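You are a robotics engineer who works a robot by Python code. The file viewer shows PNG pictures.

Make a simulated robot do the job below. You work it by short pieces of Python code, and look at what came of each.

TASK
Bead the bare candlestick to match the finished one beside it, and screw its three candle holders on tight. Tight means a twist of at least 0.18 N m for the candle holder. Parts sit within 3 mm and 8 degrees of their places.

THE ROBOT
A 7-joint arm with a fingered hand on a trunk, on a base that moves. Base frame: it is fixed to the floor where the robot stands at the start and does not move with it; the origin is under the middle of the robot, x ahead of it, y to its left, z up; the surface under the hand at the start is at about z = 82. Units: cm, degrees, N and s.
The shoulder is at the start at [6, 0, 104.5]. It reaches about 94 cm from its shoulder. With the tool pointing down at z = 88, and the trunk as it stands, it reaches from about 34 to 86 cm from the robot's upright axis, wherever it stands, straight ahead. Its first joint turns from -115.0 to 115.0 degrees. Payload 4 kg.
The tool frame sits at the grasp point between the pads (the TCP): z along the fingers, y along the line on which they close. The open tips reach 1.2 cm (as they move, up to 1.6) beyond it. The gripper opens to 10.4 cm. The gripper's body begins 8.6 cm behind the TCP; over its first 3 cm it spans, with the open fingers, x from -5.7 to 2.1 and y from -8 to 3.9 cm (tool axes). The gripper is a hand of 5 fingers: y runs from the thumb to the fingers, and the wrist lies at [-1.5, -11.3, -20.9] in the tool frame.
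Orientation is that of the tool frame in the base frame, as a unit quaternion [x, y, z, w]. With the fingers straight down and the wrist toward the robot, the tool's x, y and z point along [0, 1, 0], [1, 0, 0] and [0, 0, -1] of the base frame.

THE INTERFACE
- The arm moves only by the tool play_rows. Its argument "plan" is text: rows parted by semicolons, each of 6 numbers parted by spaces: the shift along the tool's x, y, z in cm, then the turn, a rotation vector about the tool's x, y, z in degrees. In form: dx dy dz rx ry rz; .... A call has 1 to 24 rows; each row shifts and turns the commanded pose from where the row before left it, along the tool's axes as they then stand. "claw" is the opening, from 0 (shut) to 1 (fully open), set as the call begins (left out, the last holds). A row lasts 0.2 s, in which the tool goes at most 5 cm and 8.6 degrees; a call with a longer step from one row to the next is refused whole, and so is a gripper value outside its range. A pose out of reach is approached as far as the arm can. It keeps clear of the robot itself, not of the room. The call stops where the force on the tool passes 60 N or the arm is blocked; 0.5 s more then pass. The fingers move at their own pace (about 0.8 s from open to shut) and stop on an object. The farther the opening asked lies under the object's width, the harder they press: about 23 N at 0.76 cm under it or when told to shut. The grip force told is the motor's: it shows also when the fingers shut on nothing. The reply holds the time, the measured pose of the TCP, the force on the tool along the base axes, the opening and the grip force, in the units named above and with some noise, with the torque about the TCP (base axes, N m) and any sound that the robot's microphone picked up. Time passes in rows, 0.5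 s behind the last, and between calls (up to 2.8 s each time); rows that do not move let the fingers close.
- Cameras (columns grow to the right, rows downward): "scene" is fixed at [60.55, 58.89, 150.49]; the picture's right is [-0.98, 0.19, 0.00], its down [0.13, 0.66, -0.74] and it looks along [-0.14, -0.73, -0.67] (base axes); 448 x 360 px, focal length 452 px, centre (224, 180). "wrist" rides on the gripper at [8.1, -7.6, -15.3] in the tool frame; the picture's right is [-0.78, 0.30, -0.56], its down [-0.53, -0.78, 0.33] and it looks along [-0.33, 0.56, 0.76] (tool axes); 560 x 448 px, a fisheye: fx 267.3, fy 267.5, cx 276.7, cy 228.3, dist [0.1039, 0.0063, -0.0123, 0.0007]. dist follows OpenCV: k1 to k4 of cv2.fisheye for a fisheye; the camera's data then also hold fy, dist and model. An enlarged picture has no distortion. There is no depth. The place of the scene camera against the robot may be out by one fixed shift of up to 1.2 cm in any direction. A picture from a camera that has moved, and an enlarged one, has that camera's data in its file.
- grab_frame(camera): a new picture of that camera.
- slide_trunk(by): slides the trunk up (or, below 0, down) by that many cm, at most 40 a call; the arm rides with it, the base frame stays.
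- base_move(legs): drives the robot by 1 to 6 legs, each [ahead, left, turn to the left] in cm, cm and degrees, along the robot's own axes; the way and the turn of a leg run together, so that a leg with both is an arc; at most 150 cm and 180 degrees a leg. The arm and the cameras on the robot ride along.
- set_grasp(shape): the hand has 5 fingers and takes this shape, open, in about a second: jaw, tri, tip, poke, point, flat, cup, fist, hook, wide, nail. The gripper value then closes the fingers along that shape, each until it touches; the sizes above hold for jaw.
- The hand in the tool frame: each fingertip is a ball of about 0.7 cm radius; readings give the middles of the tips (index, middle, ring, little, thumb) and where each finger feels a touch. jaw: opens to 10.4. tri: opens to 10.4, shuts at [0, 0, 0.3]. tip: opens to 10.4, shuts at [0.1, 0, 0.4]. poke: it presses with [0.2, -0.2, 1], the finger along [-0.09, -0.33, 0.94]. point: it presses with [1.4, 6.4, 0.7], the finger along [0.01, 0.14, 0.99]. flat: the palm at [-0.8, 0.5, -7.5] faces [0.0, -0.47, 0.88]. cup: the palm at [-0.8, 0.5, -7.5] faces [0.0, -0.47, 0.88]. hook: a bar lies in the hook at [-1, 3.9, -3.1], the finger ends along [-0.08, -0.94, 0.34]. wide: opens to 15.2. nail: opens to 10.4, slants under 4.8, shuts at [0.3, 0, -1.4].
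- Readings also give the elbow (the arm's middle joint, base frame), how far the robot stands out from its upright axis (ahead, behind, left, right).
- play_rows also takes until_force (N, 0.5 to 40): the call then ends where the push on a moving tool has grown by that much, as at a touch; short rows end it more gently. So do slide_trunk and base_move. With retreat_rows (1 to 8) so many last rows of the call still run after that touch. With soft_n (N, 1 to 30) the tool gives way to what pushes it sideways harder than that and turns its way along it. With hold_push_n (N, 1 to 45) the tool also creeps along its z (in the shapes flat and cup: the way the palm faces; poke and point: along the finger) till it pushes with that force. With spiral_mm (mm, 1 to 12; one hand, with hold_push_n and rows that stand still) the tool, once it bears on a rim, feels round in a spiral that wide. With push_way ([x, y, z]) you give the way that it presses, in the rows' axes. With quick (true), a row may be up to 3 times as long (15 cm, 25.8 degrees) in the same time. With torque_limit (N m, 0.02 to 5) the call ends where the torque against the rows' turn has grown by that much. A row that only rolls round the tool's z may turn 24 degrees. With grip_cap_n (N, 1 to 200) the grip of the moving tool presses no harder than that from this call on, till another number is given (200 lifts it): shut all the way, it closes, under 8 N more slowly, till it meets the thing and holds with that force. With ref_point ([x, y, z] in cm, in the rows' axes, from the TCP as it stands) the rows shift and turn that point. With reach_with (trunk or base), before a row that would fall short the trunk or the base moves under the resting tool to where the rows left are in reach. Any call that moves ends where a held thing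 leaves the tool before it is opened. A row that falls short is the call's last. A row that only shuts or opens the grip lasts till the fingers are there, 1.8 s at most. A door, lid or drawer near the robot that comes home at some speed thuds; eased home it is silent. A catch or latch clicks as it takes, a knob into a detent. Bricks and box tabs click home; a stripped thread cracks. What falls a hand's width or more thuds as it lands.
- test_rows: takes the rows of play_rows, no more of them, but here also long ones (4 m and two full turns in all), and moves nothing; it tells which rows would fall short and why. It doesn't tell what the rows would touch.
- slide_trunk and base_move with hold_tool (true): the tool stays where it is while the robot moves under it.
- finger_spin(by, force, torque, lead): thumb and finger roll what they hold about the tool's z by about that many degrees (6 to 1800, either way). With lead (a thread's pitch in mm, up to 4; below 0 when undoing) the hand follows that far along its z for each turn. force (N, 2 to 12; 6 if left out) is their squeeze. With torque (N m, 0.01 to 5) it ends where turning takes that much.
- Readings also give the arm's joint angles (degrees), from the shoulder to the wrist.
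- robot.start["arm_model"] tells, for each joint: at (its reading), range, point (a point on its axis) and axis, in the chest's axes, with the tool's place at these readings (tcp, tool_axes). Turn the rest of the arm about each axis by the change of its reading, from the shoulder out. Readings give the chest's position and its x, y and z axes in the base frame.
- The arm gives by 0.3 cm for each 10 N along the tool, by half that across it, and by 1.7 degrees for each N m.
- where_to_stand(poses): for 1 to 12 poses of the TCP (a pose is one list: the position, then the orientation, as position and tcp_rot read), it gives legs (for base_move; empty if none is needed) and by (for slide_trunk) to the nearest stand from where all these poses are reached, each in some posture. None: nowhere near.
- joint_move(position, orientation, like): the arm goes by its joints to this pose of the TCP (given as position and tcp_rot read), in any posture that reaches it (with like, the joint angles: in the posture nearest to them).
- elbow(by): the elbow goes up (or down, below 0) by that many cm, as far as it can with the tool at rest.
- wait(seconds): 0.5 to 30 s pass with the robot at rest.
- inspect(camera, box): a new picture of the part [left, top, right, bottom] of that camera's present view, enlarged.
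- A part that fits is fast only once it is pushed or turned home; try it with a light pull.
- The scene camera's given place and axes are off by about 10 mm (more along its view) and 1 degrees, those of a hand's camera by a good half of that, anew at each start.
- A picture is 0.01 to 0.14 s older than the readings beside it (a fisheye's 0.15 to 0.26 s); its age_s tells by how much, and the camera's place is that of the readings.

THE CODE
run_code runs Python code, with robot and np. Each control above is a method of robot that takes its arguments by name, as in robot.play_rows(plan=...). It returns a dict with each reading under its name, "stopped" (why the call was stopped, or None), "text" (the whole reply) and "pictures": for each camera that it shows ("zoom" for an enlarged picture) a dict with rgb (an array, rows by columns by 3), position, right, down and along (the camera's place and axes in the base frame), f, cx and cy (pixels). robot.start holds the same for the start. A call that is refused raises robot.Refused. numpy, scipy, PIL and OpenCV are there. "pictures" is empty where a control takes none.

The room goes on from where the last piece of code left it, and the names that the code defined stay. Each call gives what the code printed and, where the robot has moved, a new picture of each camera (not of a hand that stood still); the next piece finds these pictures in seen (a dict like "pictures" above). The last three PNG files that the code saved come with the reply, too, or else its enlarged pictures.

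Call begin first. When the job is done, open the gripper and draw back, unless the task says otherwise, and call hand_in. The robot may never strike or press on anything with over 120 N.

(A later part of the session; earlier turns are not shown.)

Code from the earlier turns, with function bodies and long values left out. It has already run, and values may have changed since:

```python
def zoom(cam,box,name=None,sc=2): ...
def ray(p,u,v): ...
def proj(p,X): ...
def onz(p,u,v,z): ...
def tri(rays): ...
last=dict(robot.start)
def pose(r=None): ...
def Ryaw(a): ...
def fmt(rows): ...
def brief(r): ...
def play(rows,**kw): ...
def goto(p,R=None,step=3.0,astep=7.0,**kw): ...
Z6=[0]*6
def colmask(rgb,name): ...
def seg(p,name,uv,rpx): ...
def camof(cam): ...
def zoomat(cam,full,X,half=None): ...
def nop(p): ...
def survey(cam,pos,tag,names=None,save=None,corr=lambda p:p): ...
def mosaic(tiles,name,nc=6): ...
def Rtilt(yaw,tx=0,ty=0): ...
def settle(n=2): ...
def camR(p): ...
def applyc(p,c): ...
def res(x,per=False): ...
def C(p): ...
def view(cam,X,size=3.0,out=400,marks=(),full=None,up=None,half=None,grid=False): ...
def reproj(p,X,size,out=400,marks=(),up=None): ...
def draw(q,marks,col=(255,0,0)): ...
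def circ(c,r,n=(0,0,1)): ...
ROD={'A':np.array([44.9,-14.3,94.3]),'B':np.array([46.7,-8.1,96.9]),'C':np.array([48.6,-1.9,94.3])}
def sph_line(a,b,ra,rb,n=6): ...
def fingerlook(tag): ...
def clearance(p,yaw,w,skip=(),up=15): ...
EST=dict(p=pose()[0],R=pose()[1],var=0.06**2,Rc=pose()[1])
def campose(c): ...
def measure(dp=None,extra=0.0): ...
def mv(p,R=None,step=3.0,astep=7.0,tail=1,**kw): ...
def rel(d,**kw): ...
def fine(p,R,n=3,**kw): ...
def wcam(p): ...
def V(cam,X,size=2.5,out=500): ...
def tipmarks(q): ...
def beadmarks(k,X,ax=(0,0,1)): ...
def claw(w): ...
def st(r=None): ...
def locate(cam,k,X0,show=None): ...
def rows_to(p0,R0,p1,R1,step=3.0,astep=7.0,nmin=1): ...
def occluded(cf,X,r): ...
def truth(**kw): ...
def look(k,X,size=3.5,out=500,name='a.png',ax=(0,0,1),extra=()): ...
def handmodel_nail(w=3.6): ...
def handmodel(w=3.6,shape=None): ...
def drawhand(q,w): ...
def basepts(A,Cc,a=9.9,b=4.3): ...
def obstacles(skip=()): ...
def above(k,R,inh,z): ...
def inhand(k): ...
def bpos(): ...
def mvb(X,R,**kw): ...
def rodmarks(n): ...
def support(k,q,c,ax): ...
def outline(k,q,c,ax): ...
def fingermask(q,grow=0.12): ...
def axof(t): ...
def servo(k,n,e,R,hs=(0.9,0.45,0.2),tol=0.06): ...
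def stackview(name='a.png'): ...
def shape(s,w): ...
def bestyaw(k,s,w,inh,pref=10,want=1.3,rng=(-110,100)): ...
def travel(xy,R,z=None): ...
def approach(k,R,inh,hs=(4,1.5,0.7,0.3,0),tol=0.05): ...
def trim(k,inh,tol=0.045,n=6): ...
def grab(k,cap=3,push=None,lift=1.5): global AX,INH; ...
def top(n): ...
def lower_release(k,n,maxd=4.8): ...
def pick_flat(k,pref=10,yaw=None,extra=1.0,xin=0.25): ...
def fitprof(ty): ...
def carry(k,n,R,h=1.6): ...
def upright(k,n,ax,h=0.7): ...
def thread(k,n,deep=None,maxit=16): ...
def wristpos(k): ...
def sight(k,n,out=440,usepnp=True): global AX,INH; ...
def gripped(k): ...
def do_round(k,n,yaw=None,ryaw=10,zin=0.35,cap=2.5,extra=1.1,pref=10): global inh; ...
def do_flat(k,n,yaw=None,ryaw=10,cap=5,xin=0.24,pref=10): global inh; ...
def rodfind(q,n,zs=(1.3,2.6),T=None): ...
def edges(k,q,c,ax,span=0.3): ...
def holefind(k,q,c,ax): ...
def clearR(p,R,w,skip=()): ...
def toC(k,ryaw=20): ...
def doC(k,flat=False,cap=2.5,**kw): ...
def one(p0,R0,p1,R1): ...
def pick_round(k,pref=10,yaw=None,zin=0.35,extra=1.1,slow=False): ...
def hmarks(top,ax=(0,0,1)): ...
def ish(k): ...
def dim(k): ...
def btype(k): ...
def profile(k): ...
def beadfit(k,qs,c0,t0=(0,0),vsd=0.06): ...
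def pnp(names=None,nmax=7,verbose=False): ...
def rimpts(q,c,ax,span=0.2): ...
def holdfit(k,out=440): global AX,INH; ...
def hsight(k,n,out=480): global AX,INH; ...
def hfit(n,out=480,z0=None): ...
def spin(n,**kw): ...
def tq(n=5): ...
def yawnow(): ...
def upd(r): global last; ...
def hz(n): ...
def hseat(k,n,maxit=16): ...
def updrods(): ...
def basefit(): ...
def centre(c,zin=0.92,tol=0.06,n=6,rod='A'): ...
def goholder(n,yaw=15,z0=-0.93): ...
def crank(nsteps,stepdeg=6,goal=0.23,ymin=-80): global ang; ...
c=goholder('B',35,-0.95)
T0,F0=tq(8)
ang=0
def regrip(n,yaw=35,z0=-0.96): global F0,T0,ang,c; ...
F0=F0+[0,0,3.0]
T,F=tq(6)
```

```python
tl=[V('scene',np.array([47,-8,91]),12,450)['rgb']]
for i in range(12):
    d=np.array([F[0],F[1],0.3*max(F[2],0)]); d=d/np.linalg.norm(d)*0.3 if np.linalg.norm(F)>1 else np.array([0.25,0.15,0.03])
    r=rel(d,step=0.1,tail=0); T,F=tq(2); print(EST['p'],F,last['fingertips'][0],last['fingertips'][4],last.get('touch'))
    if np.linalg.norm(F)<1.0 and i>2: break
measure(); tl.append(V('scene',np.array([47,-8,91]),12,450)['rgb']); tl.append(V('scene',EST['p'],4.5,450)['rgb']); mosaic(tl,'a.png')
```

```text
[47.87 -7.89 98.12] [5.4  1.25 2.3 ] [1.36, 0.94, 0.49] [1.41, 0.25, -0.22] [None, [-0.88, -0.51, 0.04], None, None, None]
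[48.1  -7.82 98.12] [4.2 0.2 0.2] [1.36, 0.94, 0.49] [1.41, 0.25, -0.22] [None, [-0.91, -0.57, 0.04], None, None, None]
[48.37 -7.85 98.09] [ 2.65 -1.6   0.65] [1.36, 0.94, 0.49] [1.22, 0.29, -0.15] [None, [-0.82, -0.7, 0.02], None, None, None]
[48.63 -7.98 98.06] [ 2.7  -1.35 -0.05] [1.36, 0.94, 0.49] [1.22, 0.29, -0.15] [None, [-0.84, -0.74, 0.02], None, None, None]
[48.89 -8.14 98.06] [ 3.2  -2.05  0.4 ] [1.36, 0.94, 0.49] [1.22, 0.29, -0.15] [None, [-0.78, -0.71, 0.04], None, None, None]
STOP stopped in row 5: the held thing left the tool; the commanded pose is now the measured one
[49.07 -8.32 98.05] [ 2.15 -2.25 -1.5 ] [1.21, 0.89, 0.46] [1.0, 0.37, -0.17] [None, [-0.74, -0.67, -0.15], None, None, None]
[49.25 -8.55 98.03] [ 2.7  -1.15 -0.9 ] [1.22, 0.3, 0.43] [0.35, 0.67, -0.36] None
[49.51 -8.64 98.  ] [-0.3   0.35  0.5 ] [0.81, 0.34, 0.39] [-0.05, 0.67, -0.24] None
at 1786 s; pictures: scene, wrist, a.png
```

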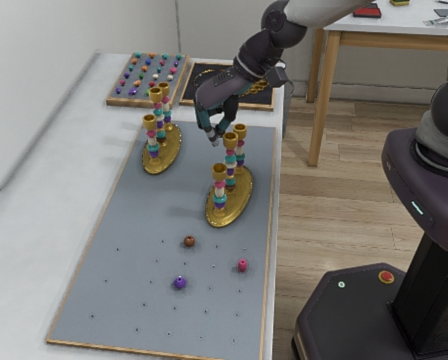

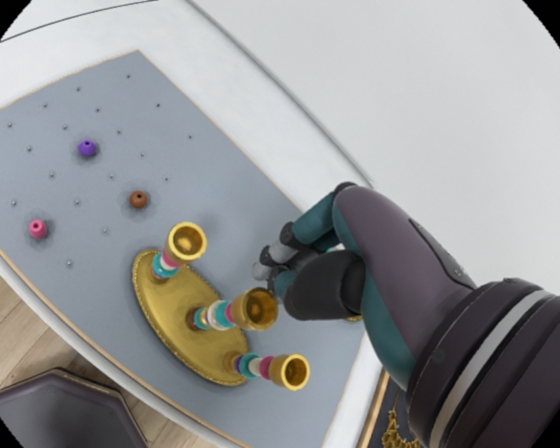

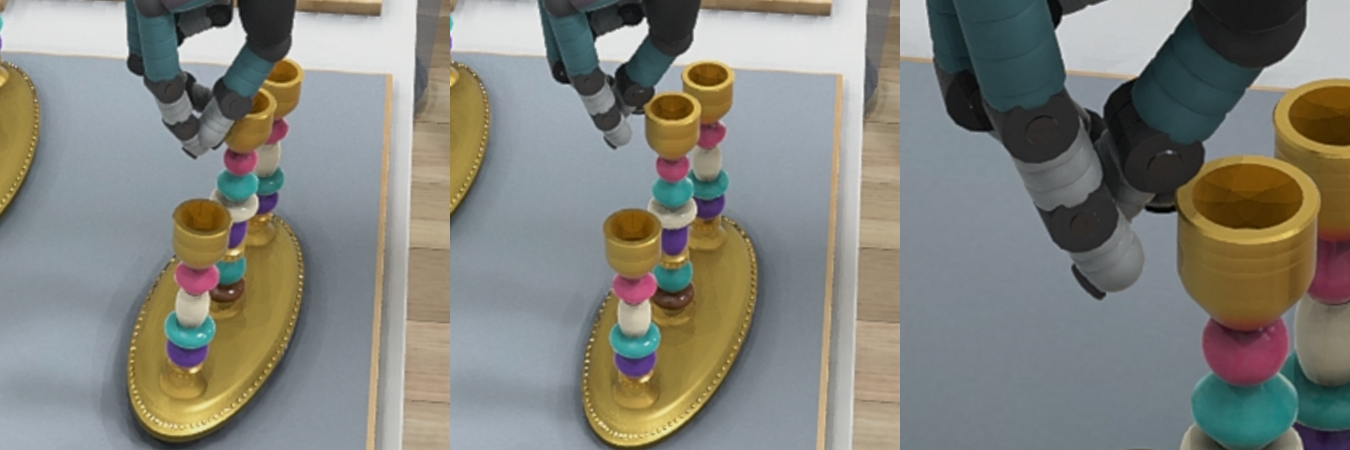

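```python
r=rel([0.8,0,0],step=0.3,until_force=3); print(r['stopped'],r['force'],r['position'])
r=rel([0.3,0,1.5],step=0.5,until_force=3); print(r['stopped'],r['force'],r['position'])
r=rel([0,0,4.5],step=0.8,until_force=3); print(r['stopped'],r['force'],r['position'])
r=play([Z6]*3,claw=claw(4.0)); print(r['width'])
updrods(); print(ROD)
```

```text
None [0.3, 0.0, -0.1] [50.37, -8.66, 97.86]
None [-0.1, -0.5, 0.7] [50.45, -8.73, 99.5]
None [0.3, -0.9, 0.9] [50.53, -8.6, 104.15]
3.88
base shift [ 0.25 -0.15] turn -10.67 64
{'A': array([ 43.98, -13.99,  94.13]), 'B': array([47.09, -8.18, 96.63]), 'C': array([50.23, -2.36, 94.11])}
at 1793 s; pictures: scene, wrist, 5319_zoom.png
```

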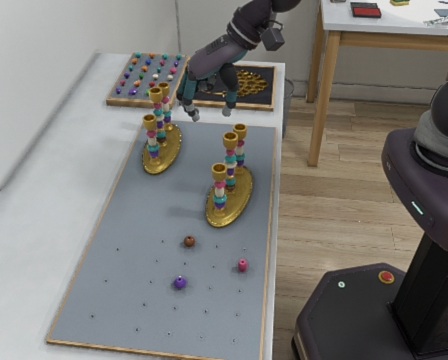

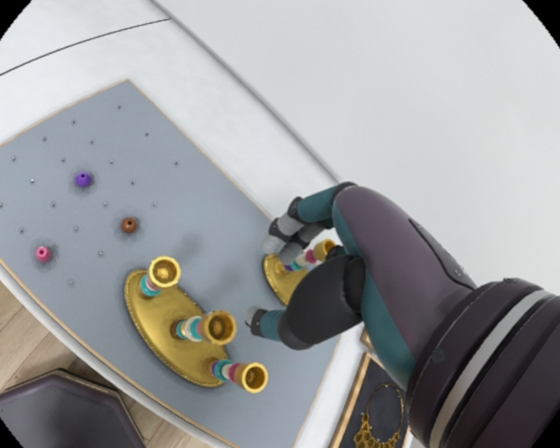

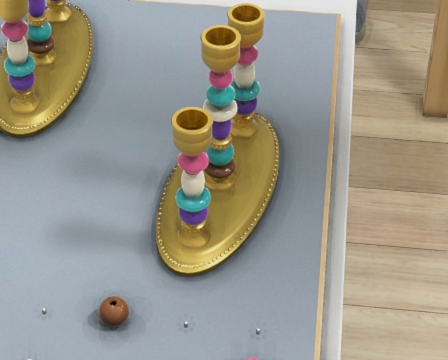

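```python
for n in 'ABC': print(n,hz(n))
q1=V('scene',np.array([47.1,-8.2,91.5]),12,700); q2=V('scene',np.array([59.8,-26.7,91.5]),12,700)
mosaic([q1['rgb'],q2['rgb']],'a.png',2)
```

```text
A (-0.957, 0.014)
B (-0.963, -0.023)
C (-0.903, -0.04)
at 1793 s; pictures: a.png
```

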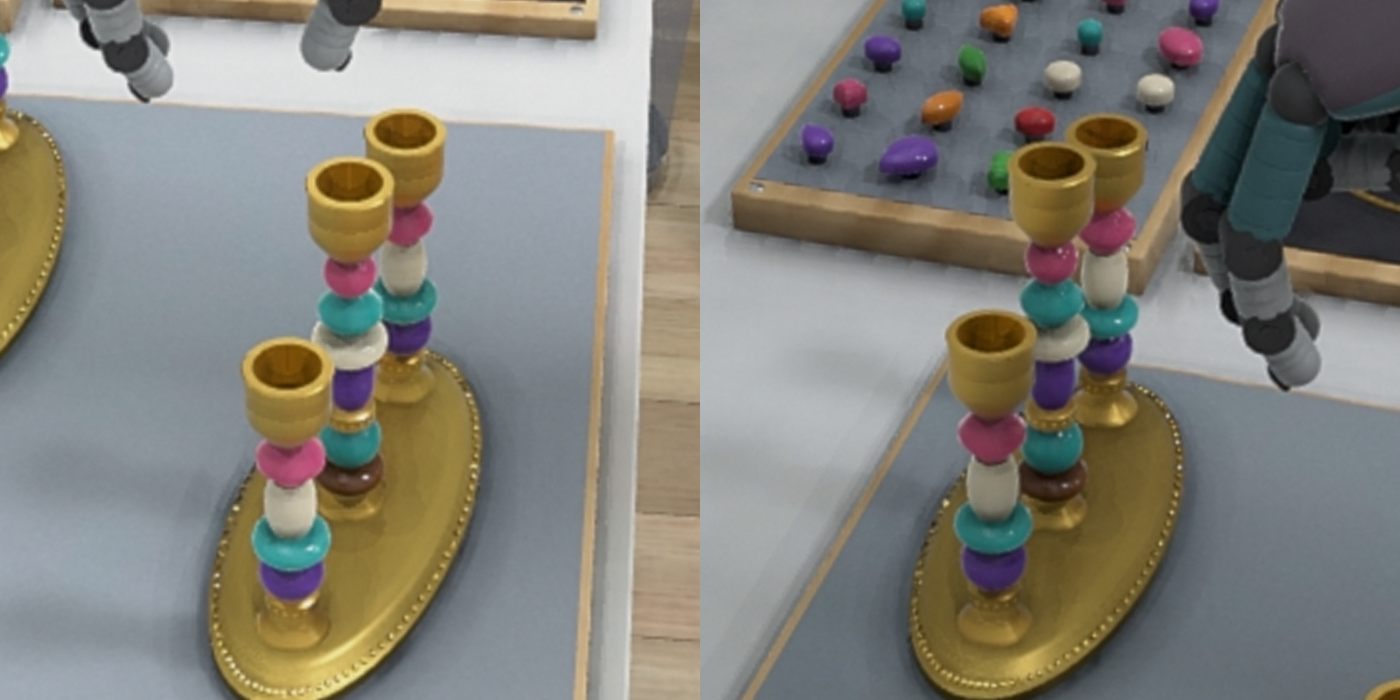

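```python
c=goholder('B',35,-0.96)
T0,F0=tq(10); print('zero',T0.round(3),F0,hz('B'))
print(last['fingertips'])
```

```text
holder e [ 0.06  0.05 -0.96] tilt [-0.7 -0.4] in hand [-0.04  0.08  3.86]
holder e [ 0.06  0.11 -0.93] tilt [-0.6 -0.6] in hand [-0.1   0.12  1.12]
holder e [ 0.05  0.11 -0.93] tilt [-0.5 -0.7] in hand [-0.03  0.12  0.94]
zero [-0.    0.    0.01] [-0.11 -0.04 -0.05] (-0.965, -0.02)
[[0.9, 2.76, 0.37], [-0.88, 2.74, 0.41], [-2.45, -0.64, -5.62], [-3.61, -0.78, -6.26], [0.02, -2.8, 0.24]]
at 1804 s; pictures: scene, wrist, 5350_zoom.png, 5351_zoom.png, 5362_zoom.png
```

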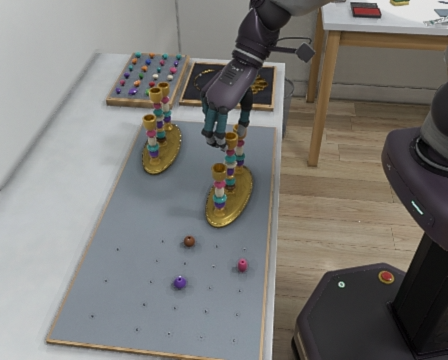

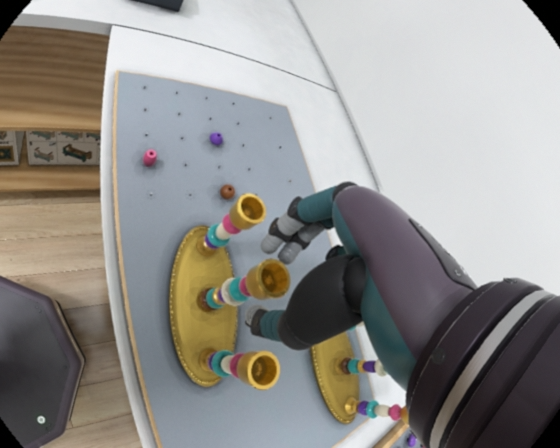

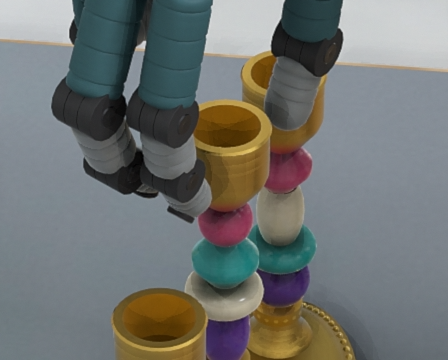

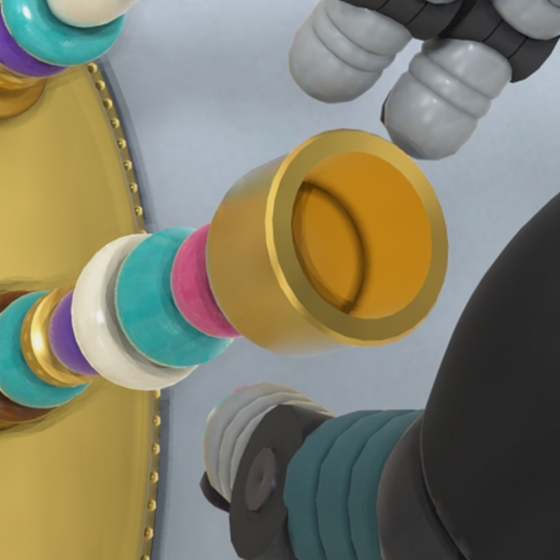

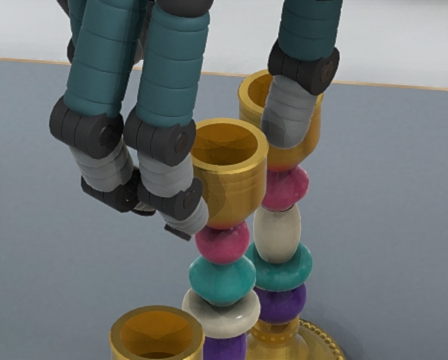

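```python
r=play([Z6]*3,claw=0,grip_cap_n=200); print(r['width'],r['finger_force'],r['touch'],r['fingertips'][:2],r['fingertips'][4]); ang=0
print(tq(4))
crank(3,stepdeg=5,goal=0.235)
print(tq(10))
```

```text
1.91 22.8 [[0.71, 1.3, 0.42], [-0.57, 1.4, 0.32], None, None, [-0.01, -1.36, 0.37]] [[0.91, 1.76, 0.41], [-0.84, 1.72, 0.29]] [0.04, -1.65, 0.3]
(array([-0.01, -0.01, -0.01]), array([-0.98, -1.38, -0.5 ]))
5 yaw 30 Tz now 0.05 mean 0.022 [-1.65  0.4   0.05] 23.1 1.88 [0.89, 1.59] [-0.9, 1.79] [-0.16, -1.8]
10 yaw 26 Tz now 0.15 mean 0.140 [ 0.23  2.3  -1.12] 23.0 1.88 [0.89, 1.59] [-0.92, 1.85] [-0.08, -1.74]
15 yaw 21 Tz now 0.18 mean 0.173 [-0.68  0.28 -0.23] 23.0 1.87 [0.91, 1.62] [-0.71, 1.8] [-0.09, -1.69]
(array([ 0.01, -0.02,  0.17]), array([0.08, 0.46, 0.19]))
at 1818 s; pictures: scene, wrist
```

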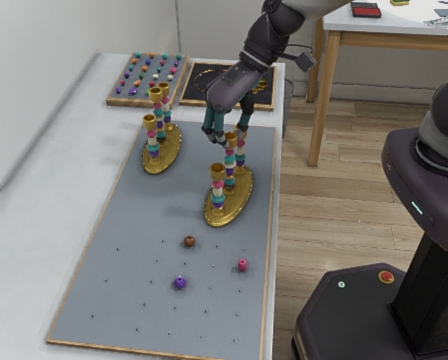

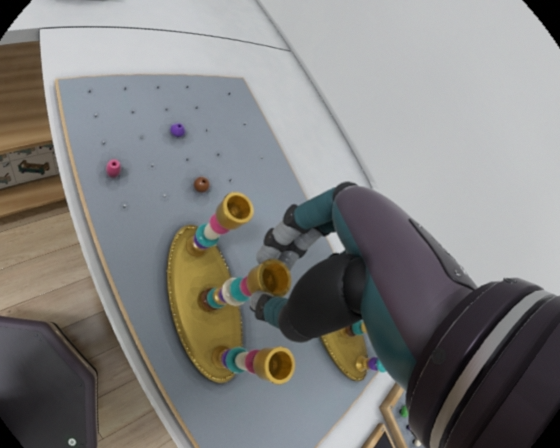

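```python
new=basefit(); print(new); print(tq(8))
```

```text
base shift [ 0.35 -0.17] turn -12.81 59
{'A': array([ 43.86, -13.9 ,  94.13]), 'B': array([47.2 , -8.2 , 96.63]), 'C': array([50.54, -2.5 , 94.11])}
(array([-0.01,  0.  ,  0.15]), array([0.83, 0.5 , 0.19]))
at 1821 s; pictures: scene, wrist, 5398_zoom.png
```

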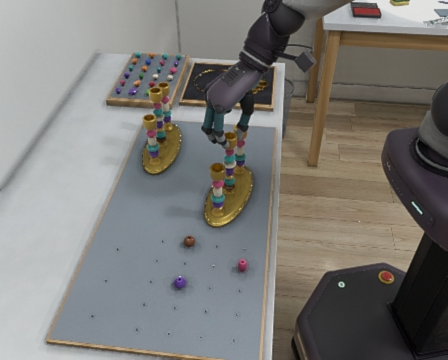

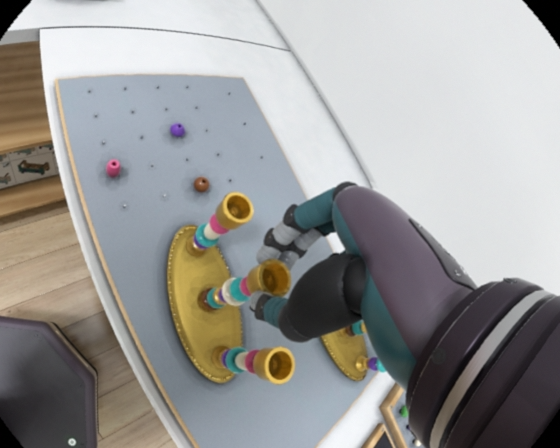

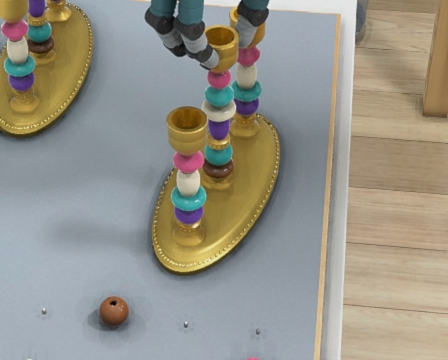

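```python
def crank2(nsteps,stepdeg=3,goal=0.24,down=4.5,maxdown=0.3):
    global ang,zdown
    T,F=tq(2); best=0
    for i in range(nsteps):
        Fl=F-F0-[0,0,down]; d=np.clip(0.012*Fl*[1,1,1.5],-0.06,0.06)
        if zdown-d[2]>maxdown: d[2]=zdown-maxdown
        zdown-=d[2]; dt=pose()[1].inv().apply(d)
        s=stepdeg if (np.hypot(*Fl[:2])<2.5 and (F[2]-F0[2]>0.6*down or zdown>=maxdown-1e-6)) else 0
        r=play([[*(dt/2),0,0,s/2]]*2); ang+=s; t1=r['wrist_torque'][2]; T,F=tq(3); ft=last['fingertips']; tz=(3*T[2]+t1)/4-T0[2]
        print(ang,'yaw %.1f zd %.2f'%(yawnow(),zdown),'Tz now %.2f mean %.3f'%(t1,tz),F.round(1),r['width'],ft[0],ft[1],ft[4])
        best=max(best,tz)
        if tz>goal or np.hypot(*F[:2])>4.5 or r['stopped'] or abs(ft[4][0])>0.35 or tz<best-0.05: break
    measure()
zdown=0
crank2(7)
new=basefit()
```

```text
15 yaw 20.5 zd 0.06 Tz now 0.12 mean 0.126 [0.7 0.5 1.2] 1.87 [0.87, 1.57, 0.38] [-0.81, 1.81, 0.29] [0.05, -1.74, 0.32]
15 yaw 20.4 zd 0.12 Tz now 0.11 mean 0.096 [0.8 1.  0.8] 1.89 [0.87, 1.57, 0.38] [-0.81, 1.81, 0.29] [0.05, -1.7, 0.36]
15 yaw 20.4 zd 0.18 Tz now 0.09 mean 0.056 [0.4 1.1 2.7] 1.86 [0.87, 1.57, 0.38] [-0.81, 1.81, 0.29] [0.05, -1.7, 0.36]
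base shift [ 0.35 -0.17] turn -12.79 60
at 1826 s; pictures: scene, wrist, 5423_zoom.png
```

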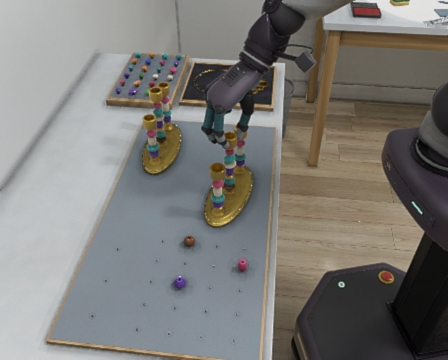

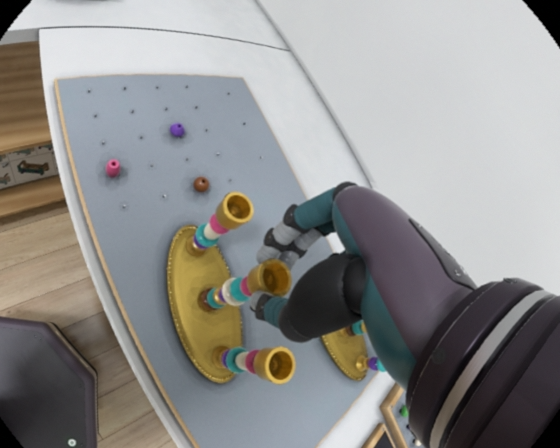

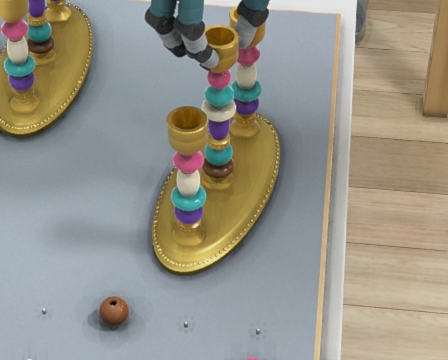

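```python
crank2(5,stepdeg=4,maxdown=0.3)
new=basefit()
```

```text
19 yaw 16.3 zd 0.18 Tz now 0.13 mean 0.139 [-0.2  0.6  2.4] 1.86 [0.87, 1.5, 0.39] [-0.81, 1.81, 0.29] [-0.03, -1.64, 0.3]
19 yaw 16.3 zd 0.22 Tz now 0.12 mean 0.153 [ 0.6 -0.3  4.5] 1.86 [0.94, 1.47, 0.36] [-0.79, 1.79, 0.41] [-0.03, -1.64, 0.3]
23 yaw 12.5 zd 0.22 Tz now 0.25 mean 0.231 [0.8 1.6 3.8] 1.83 [0.94, 1.47, 0.36] [-0.86, 1.87, 0.28] [0.06, -1.67, 0.31]
27 yaw 8.6 zd 0.23 Tz now 0.28 mean 0.269 [-0.6  1.4  4.6] 1.81 [0.94, 1.47, 0.36] [-0.86, 1.87, 0.28] [0.02, -1.81, 0.31]
base shift [ 0.35 -0.18] turn -12.95 59
at 1834 s; pictures: scene, wrist, 5444_zoom.png
```

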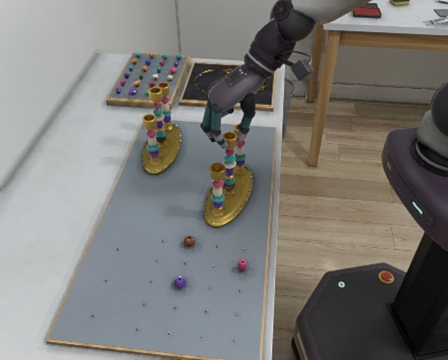

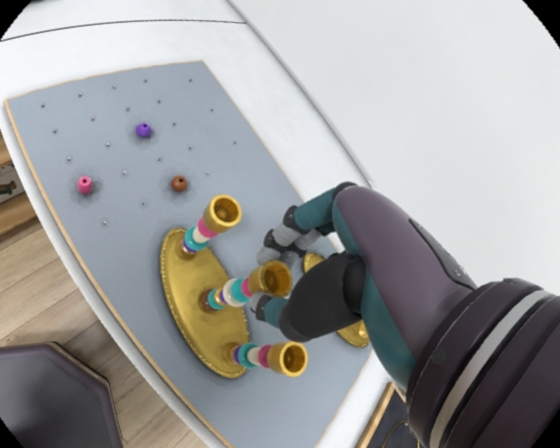

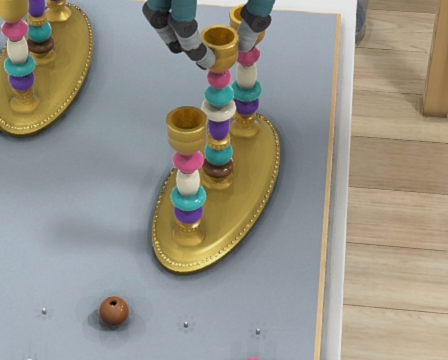

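```python
r=play([Z6]*3,claw=claw(4.0)); measure(np.zeros(3)); print(r['width'],r['force'],r['touch'])
r=rel([0,0,3],step=0.8,until_force=3); print(r['stopped'],r['force'])
r=rel([0,0,3.5],step=1.2,until_force=3); print(r['stopped'],r['force'],r['position'])
updrods()
for n in 'ABC': print(n,hz(n))
print(last['text'])
```

```text
Traceback (most recent call last):
  File "code124", line 1, in <module>
    r=play([Z6]*3,claw=claw(4.0)); measure(np.zeros(3)); print(r['width'],r['force'],r['touch'])
                                                                                     ~^^^^^^^^^
KeyError: 'touch'
at 1836 s; pictures: scene, wrist
```

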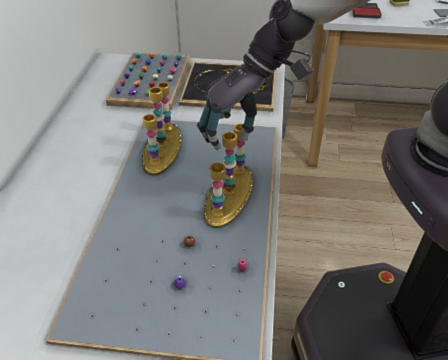

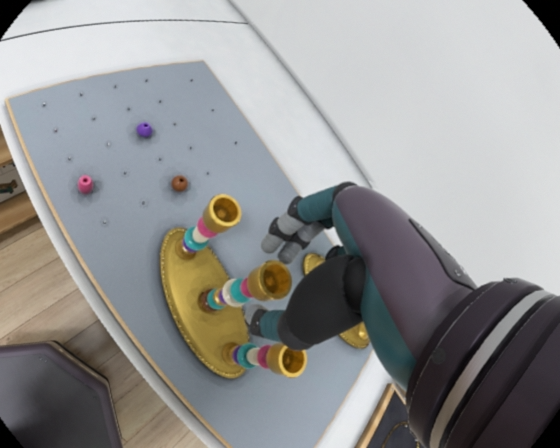

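```python
r=rel([0,0,3],step=0.8,until_force=3); print(r['stopped'],r['force'])
r=rel([0,0,3.5],step=1.2,until_force=3); print(r['stopped'],r['force'],r['position'])
updrods()
for n in 'ABC': print(n,hz(n))
print(last['text'])
```

```text
None [0.0, -0.9, -0.1]
None [0.1, 0.8, 0.3] [46.85, -8.11, 104.38]
base shift [ 0.36 -0.18] turn -12.84 60
A (-0.964, 0.028)
B (-0.968, -0.015)
C (-0.901, -0.046)
clock: 1840.0
position: [46.85, -8.11, 104.38]
tcp_rot: [0.655, 0.756, 0.001, 0.0]
force: [0.1, 0.8, 0.3]
wrist_torque: [0.03, -0.02, 0.02]
width: 4.0
finger_force: 0.0
shape: tri
fingertips: [[0.84, 2.77, 0.43], [-0.82, 2.74, 0.39], [-2.52, -0.67, -5.57], [-3.58, -0.84, -6.19], [-0.02, -2.8, 0.29]]
joint angles: [-28.2, 0.3, -49.0, 114.4, 30.2, 35.8, -48.9]
elbow: [5.9, 0.07, 140.12]
joints allow a turn about the tool's z of: [0.0, -170.0]
trunk travel left (down, up): [-62.9, 36.1]
robot x, y, heading: [0.2, -0.01, 0.0]
stands out: [53.5, 27.6, 27.6, 27.6]
chest position: [0.12, 0.09, 104.93]
chest axes: [[1.0, 0.0, -0.0007], [0.0, 1.0, -0.0004], [0.0007, 0.0004, 1.0]]
at 1840 s; pictures: scene, wrist, 5454_zoom.png, 5455_zoom.png, 5456_zoom.png
```

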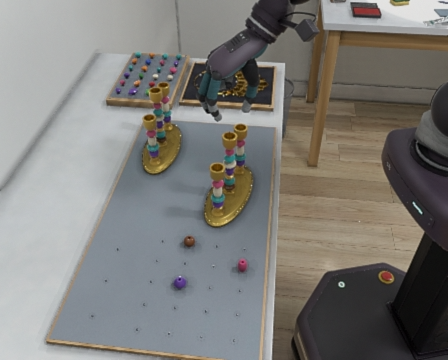

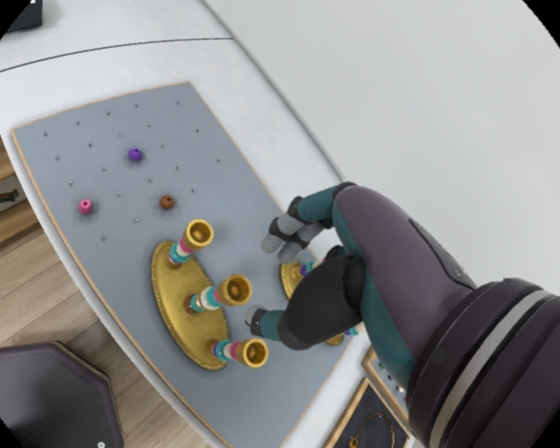

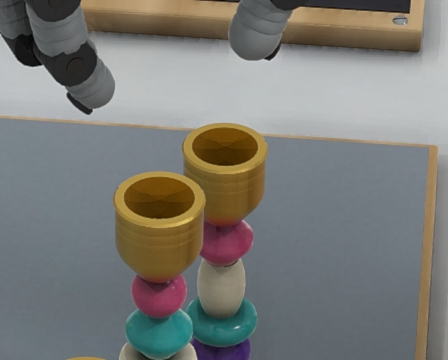

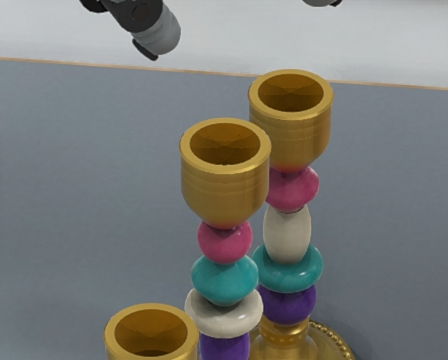

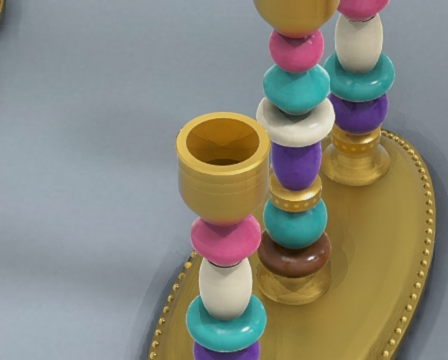

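```python
c=goholder('C',35,-0.94)
T0,F0=tq(10); print('zero',T0.round(3),F0,hz('C'))
```

```text
holder e [ 0.06  0.03 -0.91] tilt [-0.5 -0.5] in hand [ 0.09 -0.04  4.03]
holder e [ 0.08  0.02 -0.93] tilt [-0.7 -0.4] in hand [-0.15 -0.06  0.93]
holder e [ 0.07  0.02 -0.93] tilt [-0.6 -0.4] in hand [-0.17  0.04  0.85]
holder e [ 0.08  0.03 -0.91] tilt [-0.7 -0.4] in hand [-0.08  0.16  0.83]
holder e [ 0.08  0.04 -0.91] tilt [-0.7 -0.5] in hand [-0.02  0.19  0.9 ]
holder e [ 0.08  0.03 -0.91] tilt [-0.8 -0.4] in hand [-0.08  0.13  0.93]
zero [0.01 0.   0.01] [ 0.01 -0.06 -0.15] (-0.901, -0.047)
at 1853 s; pictures: scene, wrist, 5503_zoom.png, 5504_zoom.png, 5515_zoom.png
```

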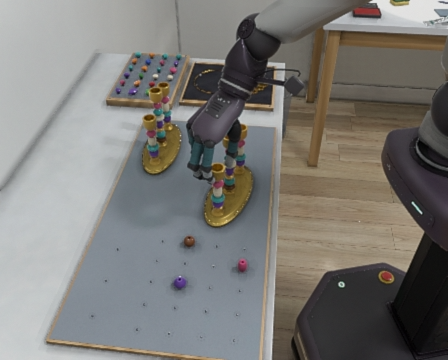

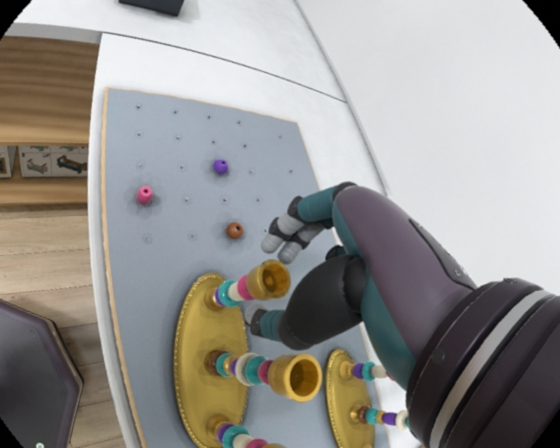

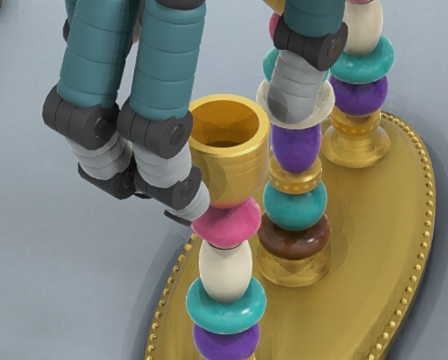

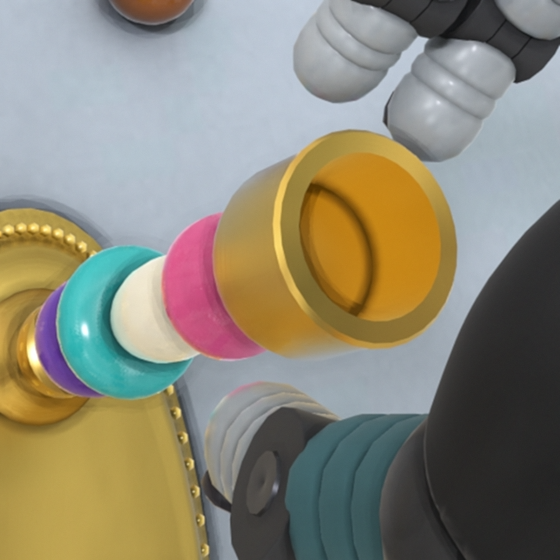

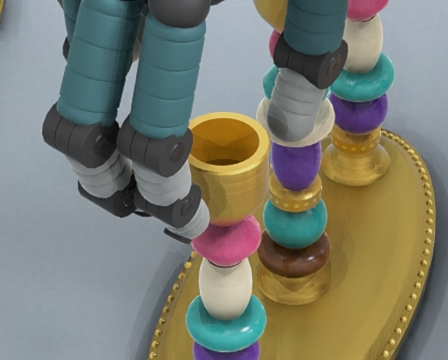

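```python
r=play([Z6]*3,claw=0,grip_cap_n=200); print(r['width'],r['finger_force'],r.get('touch')); ang=0; zdown=0
crank2(10,stepdeg=3,goal=0.215,down=4.0,maxdown=0.25)
new=basefit()
```

```text
2.09 15.9 [[0.69, 1.21, 0.38], [-0.78, 1.32, 0.4], None, None, [-0.09, -1.29, 0.36]]
0 yaw 35.2 zd 0.06 Tz now 0.00 mean -0.001 [-0.4  2.5  0.7] 2.11 [0.78, 1.63, 0.38] [-0.85, 1.89, 0.27] [0.05, -1.73, 0.14]
0 yaw 35.1 zd 0.12 Tz now -0.03 mean -0.028 [0.4 1.8 1.5] 1.99 [0.97, 1.63, 0.43] [-0.85, 1.89, 0.27] [0.0, -1.62, 0.19]
0 yaw 35.0 zd 0.16 Tz now -0.02 mean -0.024 [-2.5 -0.6  2.1] 1.98 [0.94, 1.61, 0.43] [-0.8, 1.81, 0.34] [0.01, -1.65, 0.29]
0 yaw 35.0 zd 0.19 Tz now -0.05 mean -0.048 [-2.1  1.6  4.3] 1.93 [0.94, 1.61, 0.43] [-0.8, 1.81, 0.34] [0.01, -1.65, 0.29]
0 yaw 35.0 zd 0.18 Tz now -0.05 mean -0.048 [-1.4  0.8  3.6] 1.92 [0.94, 1.61, 0.43] [-0.8, 1.81, 0.34] [-0.01, -1.65, 0.21]
3 yaw 32.5 zd 0.19 Tz now 0.00 mean 0.001 [-1.5  1.9  4. ] 2.0 [0.85, 1.57, 0.3] [-1.07, 1.8, 0.28] [-0.09, -1.72, 0.21]
6 yaw 29.3 zd 0.18 Tz now 0.03 mean 0.052 [-2.8  0.7  4.1] 2.05 [0.85, 1.57, 0.3] [-0.95, 1.84, 0.27] [-0.22, -1.7, 0.22]
6 yaw 29.5 zd 0.18 Tz now 0.09 mean 0.091 [-0.6  1.9  2.1] 2.03 [0.85, 1.57, 0.3] [-1.03, 1.93, 0.29] [-0.08, -1.64, 0.19]
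6 yaw 29.4 zd 0.21 Tz now 0.09 mean 0.106 [0.3 0.8 4.4] 1.91 [0.88, 1.59, 0.42] [-1.03, 1.93, 0.29] [-0.08, -1.64, 0.19]
9 yaw 26.7 zd 0.20 Tz now 0.18 mean 0.184 [0.9 2.4 2.7] 1.86 [0.88, 1.59, 0.42] [-1.03, 1.93, 0.29] [-0.23, -1.53, 0.17]
base shift [ 0.37 -0.19] turn -13.04 63
at 1872 s; pictures: scene, wrist, 5561_zoom.png
```

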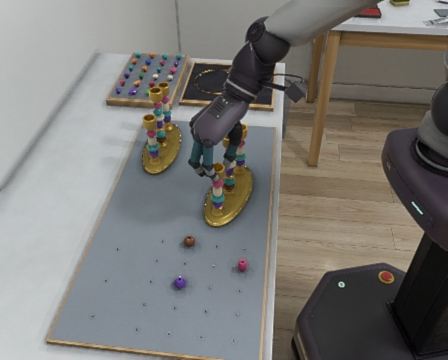

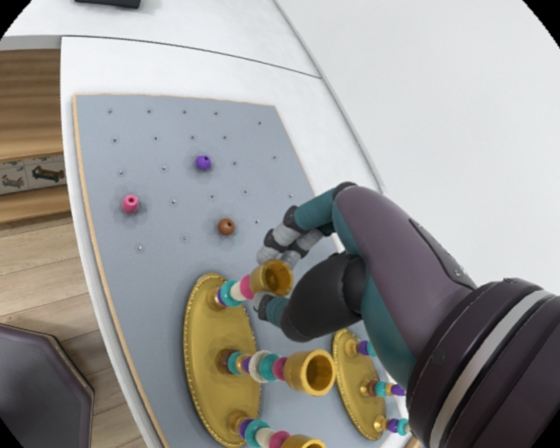

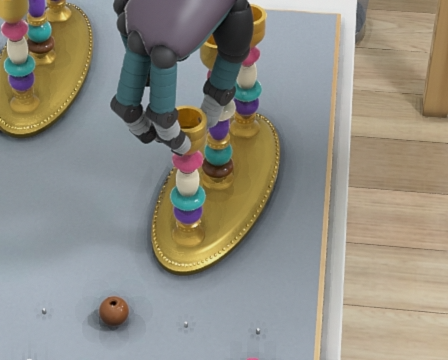

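```python
crank2(4,stepdeg=2.5,goal=0.22,down=4.0,maxdown=0.27)
new=basefit()
```

```text
9 yaw 26.5 zd 0.23 Tz now 0.21 mean 0.174 [0.4 1.2 3.8] 1.96 [0.88, 1.51, 0.45] [-1.03, 1.93, 0.29] [-0.06, -1.63, 0.2]
11.5 yaw 24.2 zd 0.23 Tz now 0.26 mean 0.241 [2.5 0.4 1.8] 1.97 [0.91, 1.55, 0.33] [-0.88, 1.89, 0.27] [-0.06, -1.63, 0.2]
base shift [ 0.36 -0.19] turn -13.06 63
at 1876 s; pictures: scene, wrist, 5574_zoom.png
```

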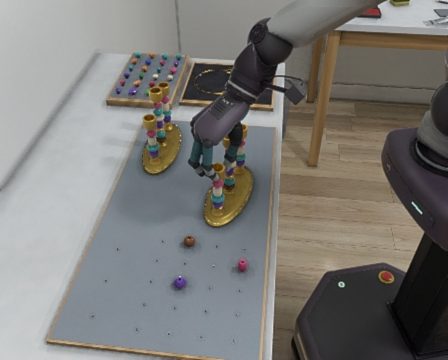

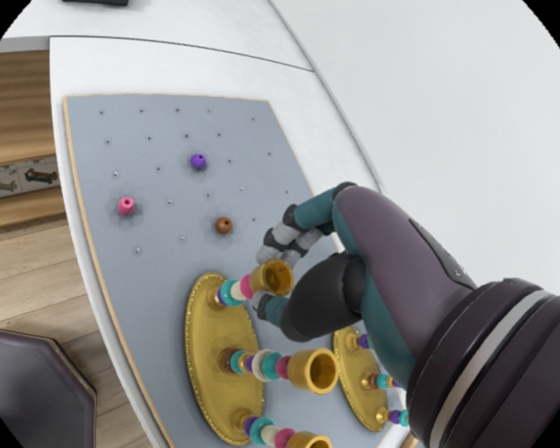

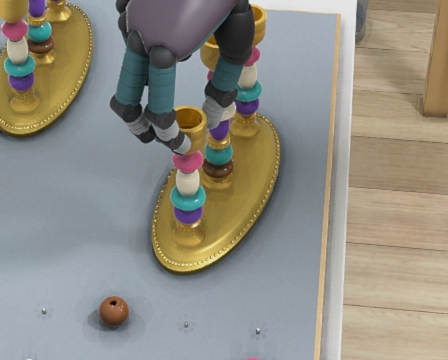

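```python
r=play([Z6]*3,claw=claw(4.0)); measure(np.zeros(3)); print(r['width'],r['force'],r.get('touch'))
r=rel([0,0,3],step=0.8,until_force=3); print(r['stopped'],r['force'])
r=rel([0,0,7],step=1.2,until_force=3); print(r['stopped'],r['force'],r['position'])
r=rel([0,6,5],step=2.0); print(r['stopped'],r['force'],r['position'])
r=play([Z6]*3,claw=1.0); print(r['width'])
updrods()
for n in 'ABC': print(n,hz(n))
print(last['text'])
```

```text
4.2 [0.5, -0.1, 0.7] None
None [0.2, -0.4, 0.2]
None [0.3, 0.7, -1.4] [50.17, -2.41, 105.39]
None [0.1, 0.3, 0.1] [50.32, 3.78, 110.19]
10.23
base shift [ 0.37 -0.2 ] turn -13.02 59
A (-0.961, 0.024)
B (-0.968, -0.021)
C (-0.901, -0.049)
clock: 1886.4
position: [50.29, 3.8, 110.19]
tcp_rot: [0.546, 0.838, 0.003, 0.001]
force: [0.3, -0.1, -0.1]
mean force: [0.1, 0.13, 0.09]
wrist_torque: [0.01, 0.01, -0.02]
width: 10.23
finger_force: 0.0
shape: tri
fingertips: [[0.87, 5.86, 0.26], [-0.77, 5.85, 0.45], [-2.49, -0.7, -5.58], [-3.72, -0.82, -6.03], [0.01, -5.96, 0.09]]
joint angles: [-36.8, 1.1, -41.3, 103.6, 25.5, 44.4, -41.5]
elbow: [6.62, 0.19, 139.65]
joints allow a turn about the tool's z of: [160.0, -110.0]
trunk travel left (down, up): [-62.9, 36.1]
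robot x, y, heading: [0.2, -0.01, 0.0]
stands out: [58.0, 27.6, 27.6, 27.6]
chest position: [0.07, 0.05, 104.91]
chest axes: [[1.0, 0.0, -0.0008], [0.0, 1.0, -0.0006], [0.0008, 0.0006, 1.0]]
at 1886 s; pictures: scene, wrist, 5586_zoom.png, 5587_zoom.png, 5588_zoom.png
```

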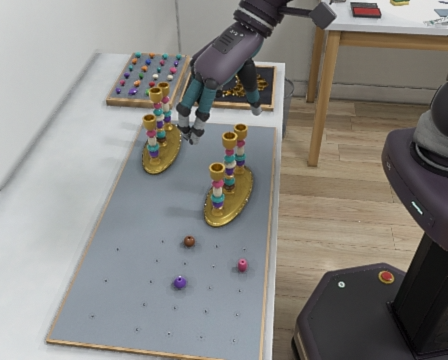

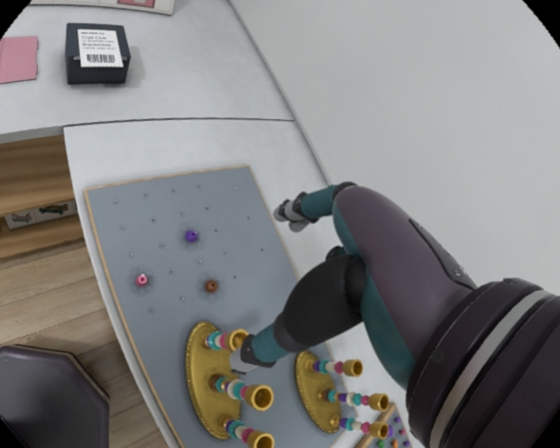

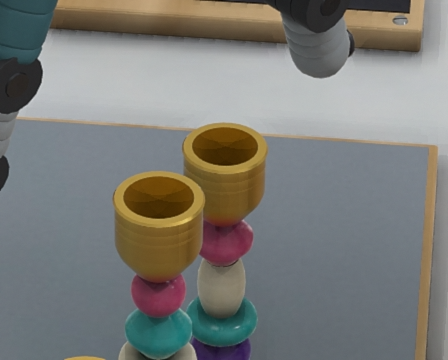

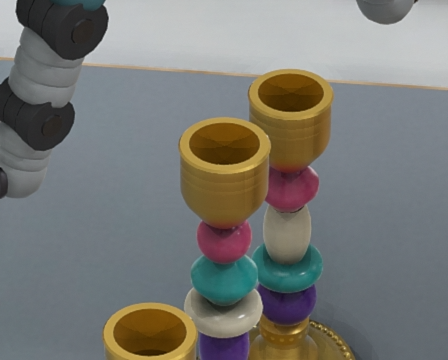

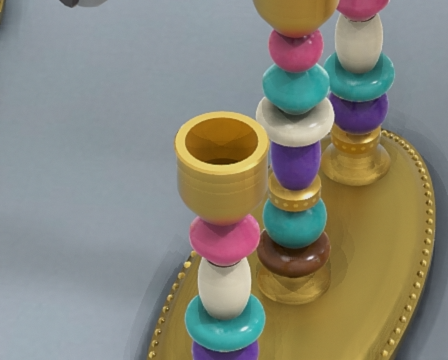

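```python
r=rel([-3,3,6],step=2.0); print(r['stopped'],r['force'],r['position'])
q1=V('scene',np.array([47.2,-8.2,91.0]),11,700); q2=V('scene',np.array([59.8,-26.7,91.0]),11,700)
mosaic([q1['rgb'],q2['rgb']],'a.png',2)
```

```text
None [0.4, 0.1, 0.4] [47.24, 6.54, 116.35]
at 1888 s; pictures: scene, wrist, a.png
```

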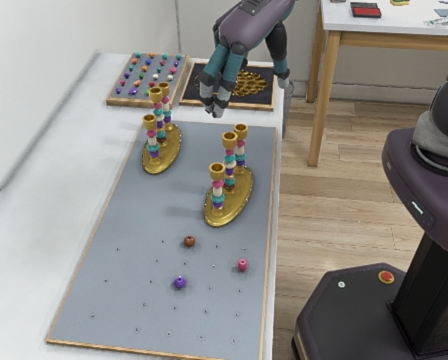

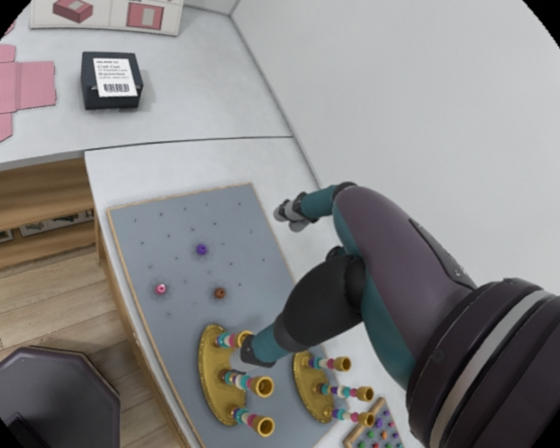

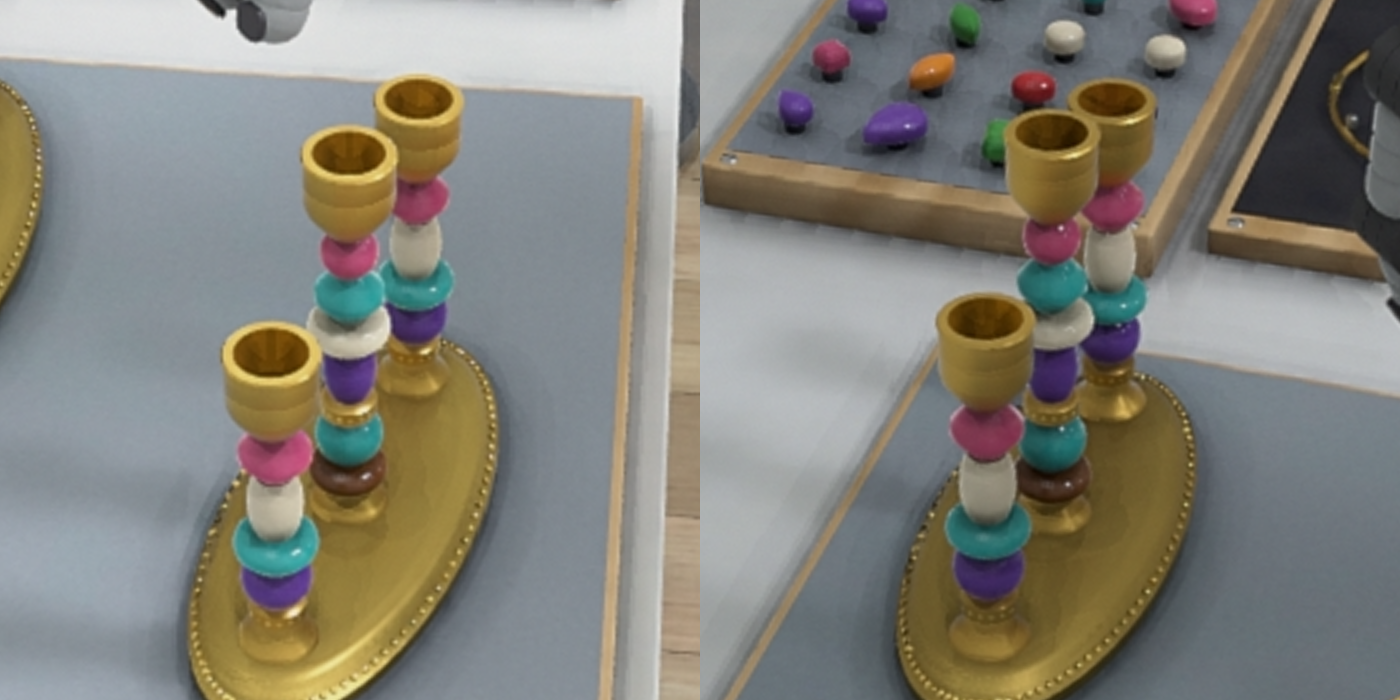

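Request:
hand_in()

```text
Handed in.
```

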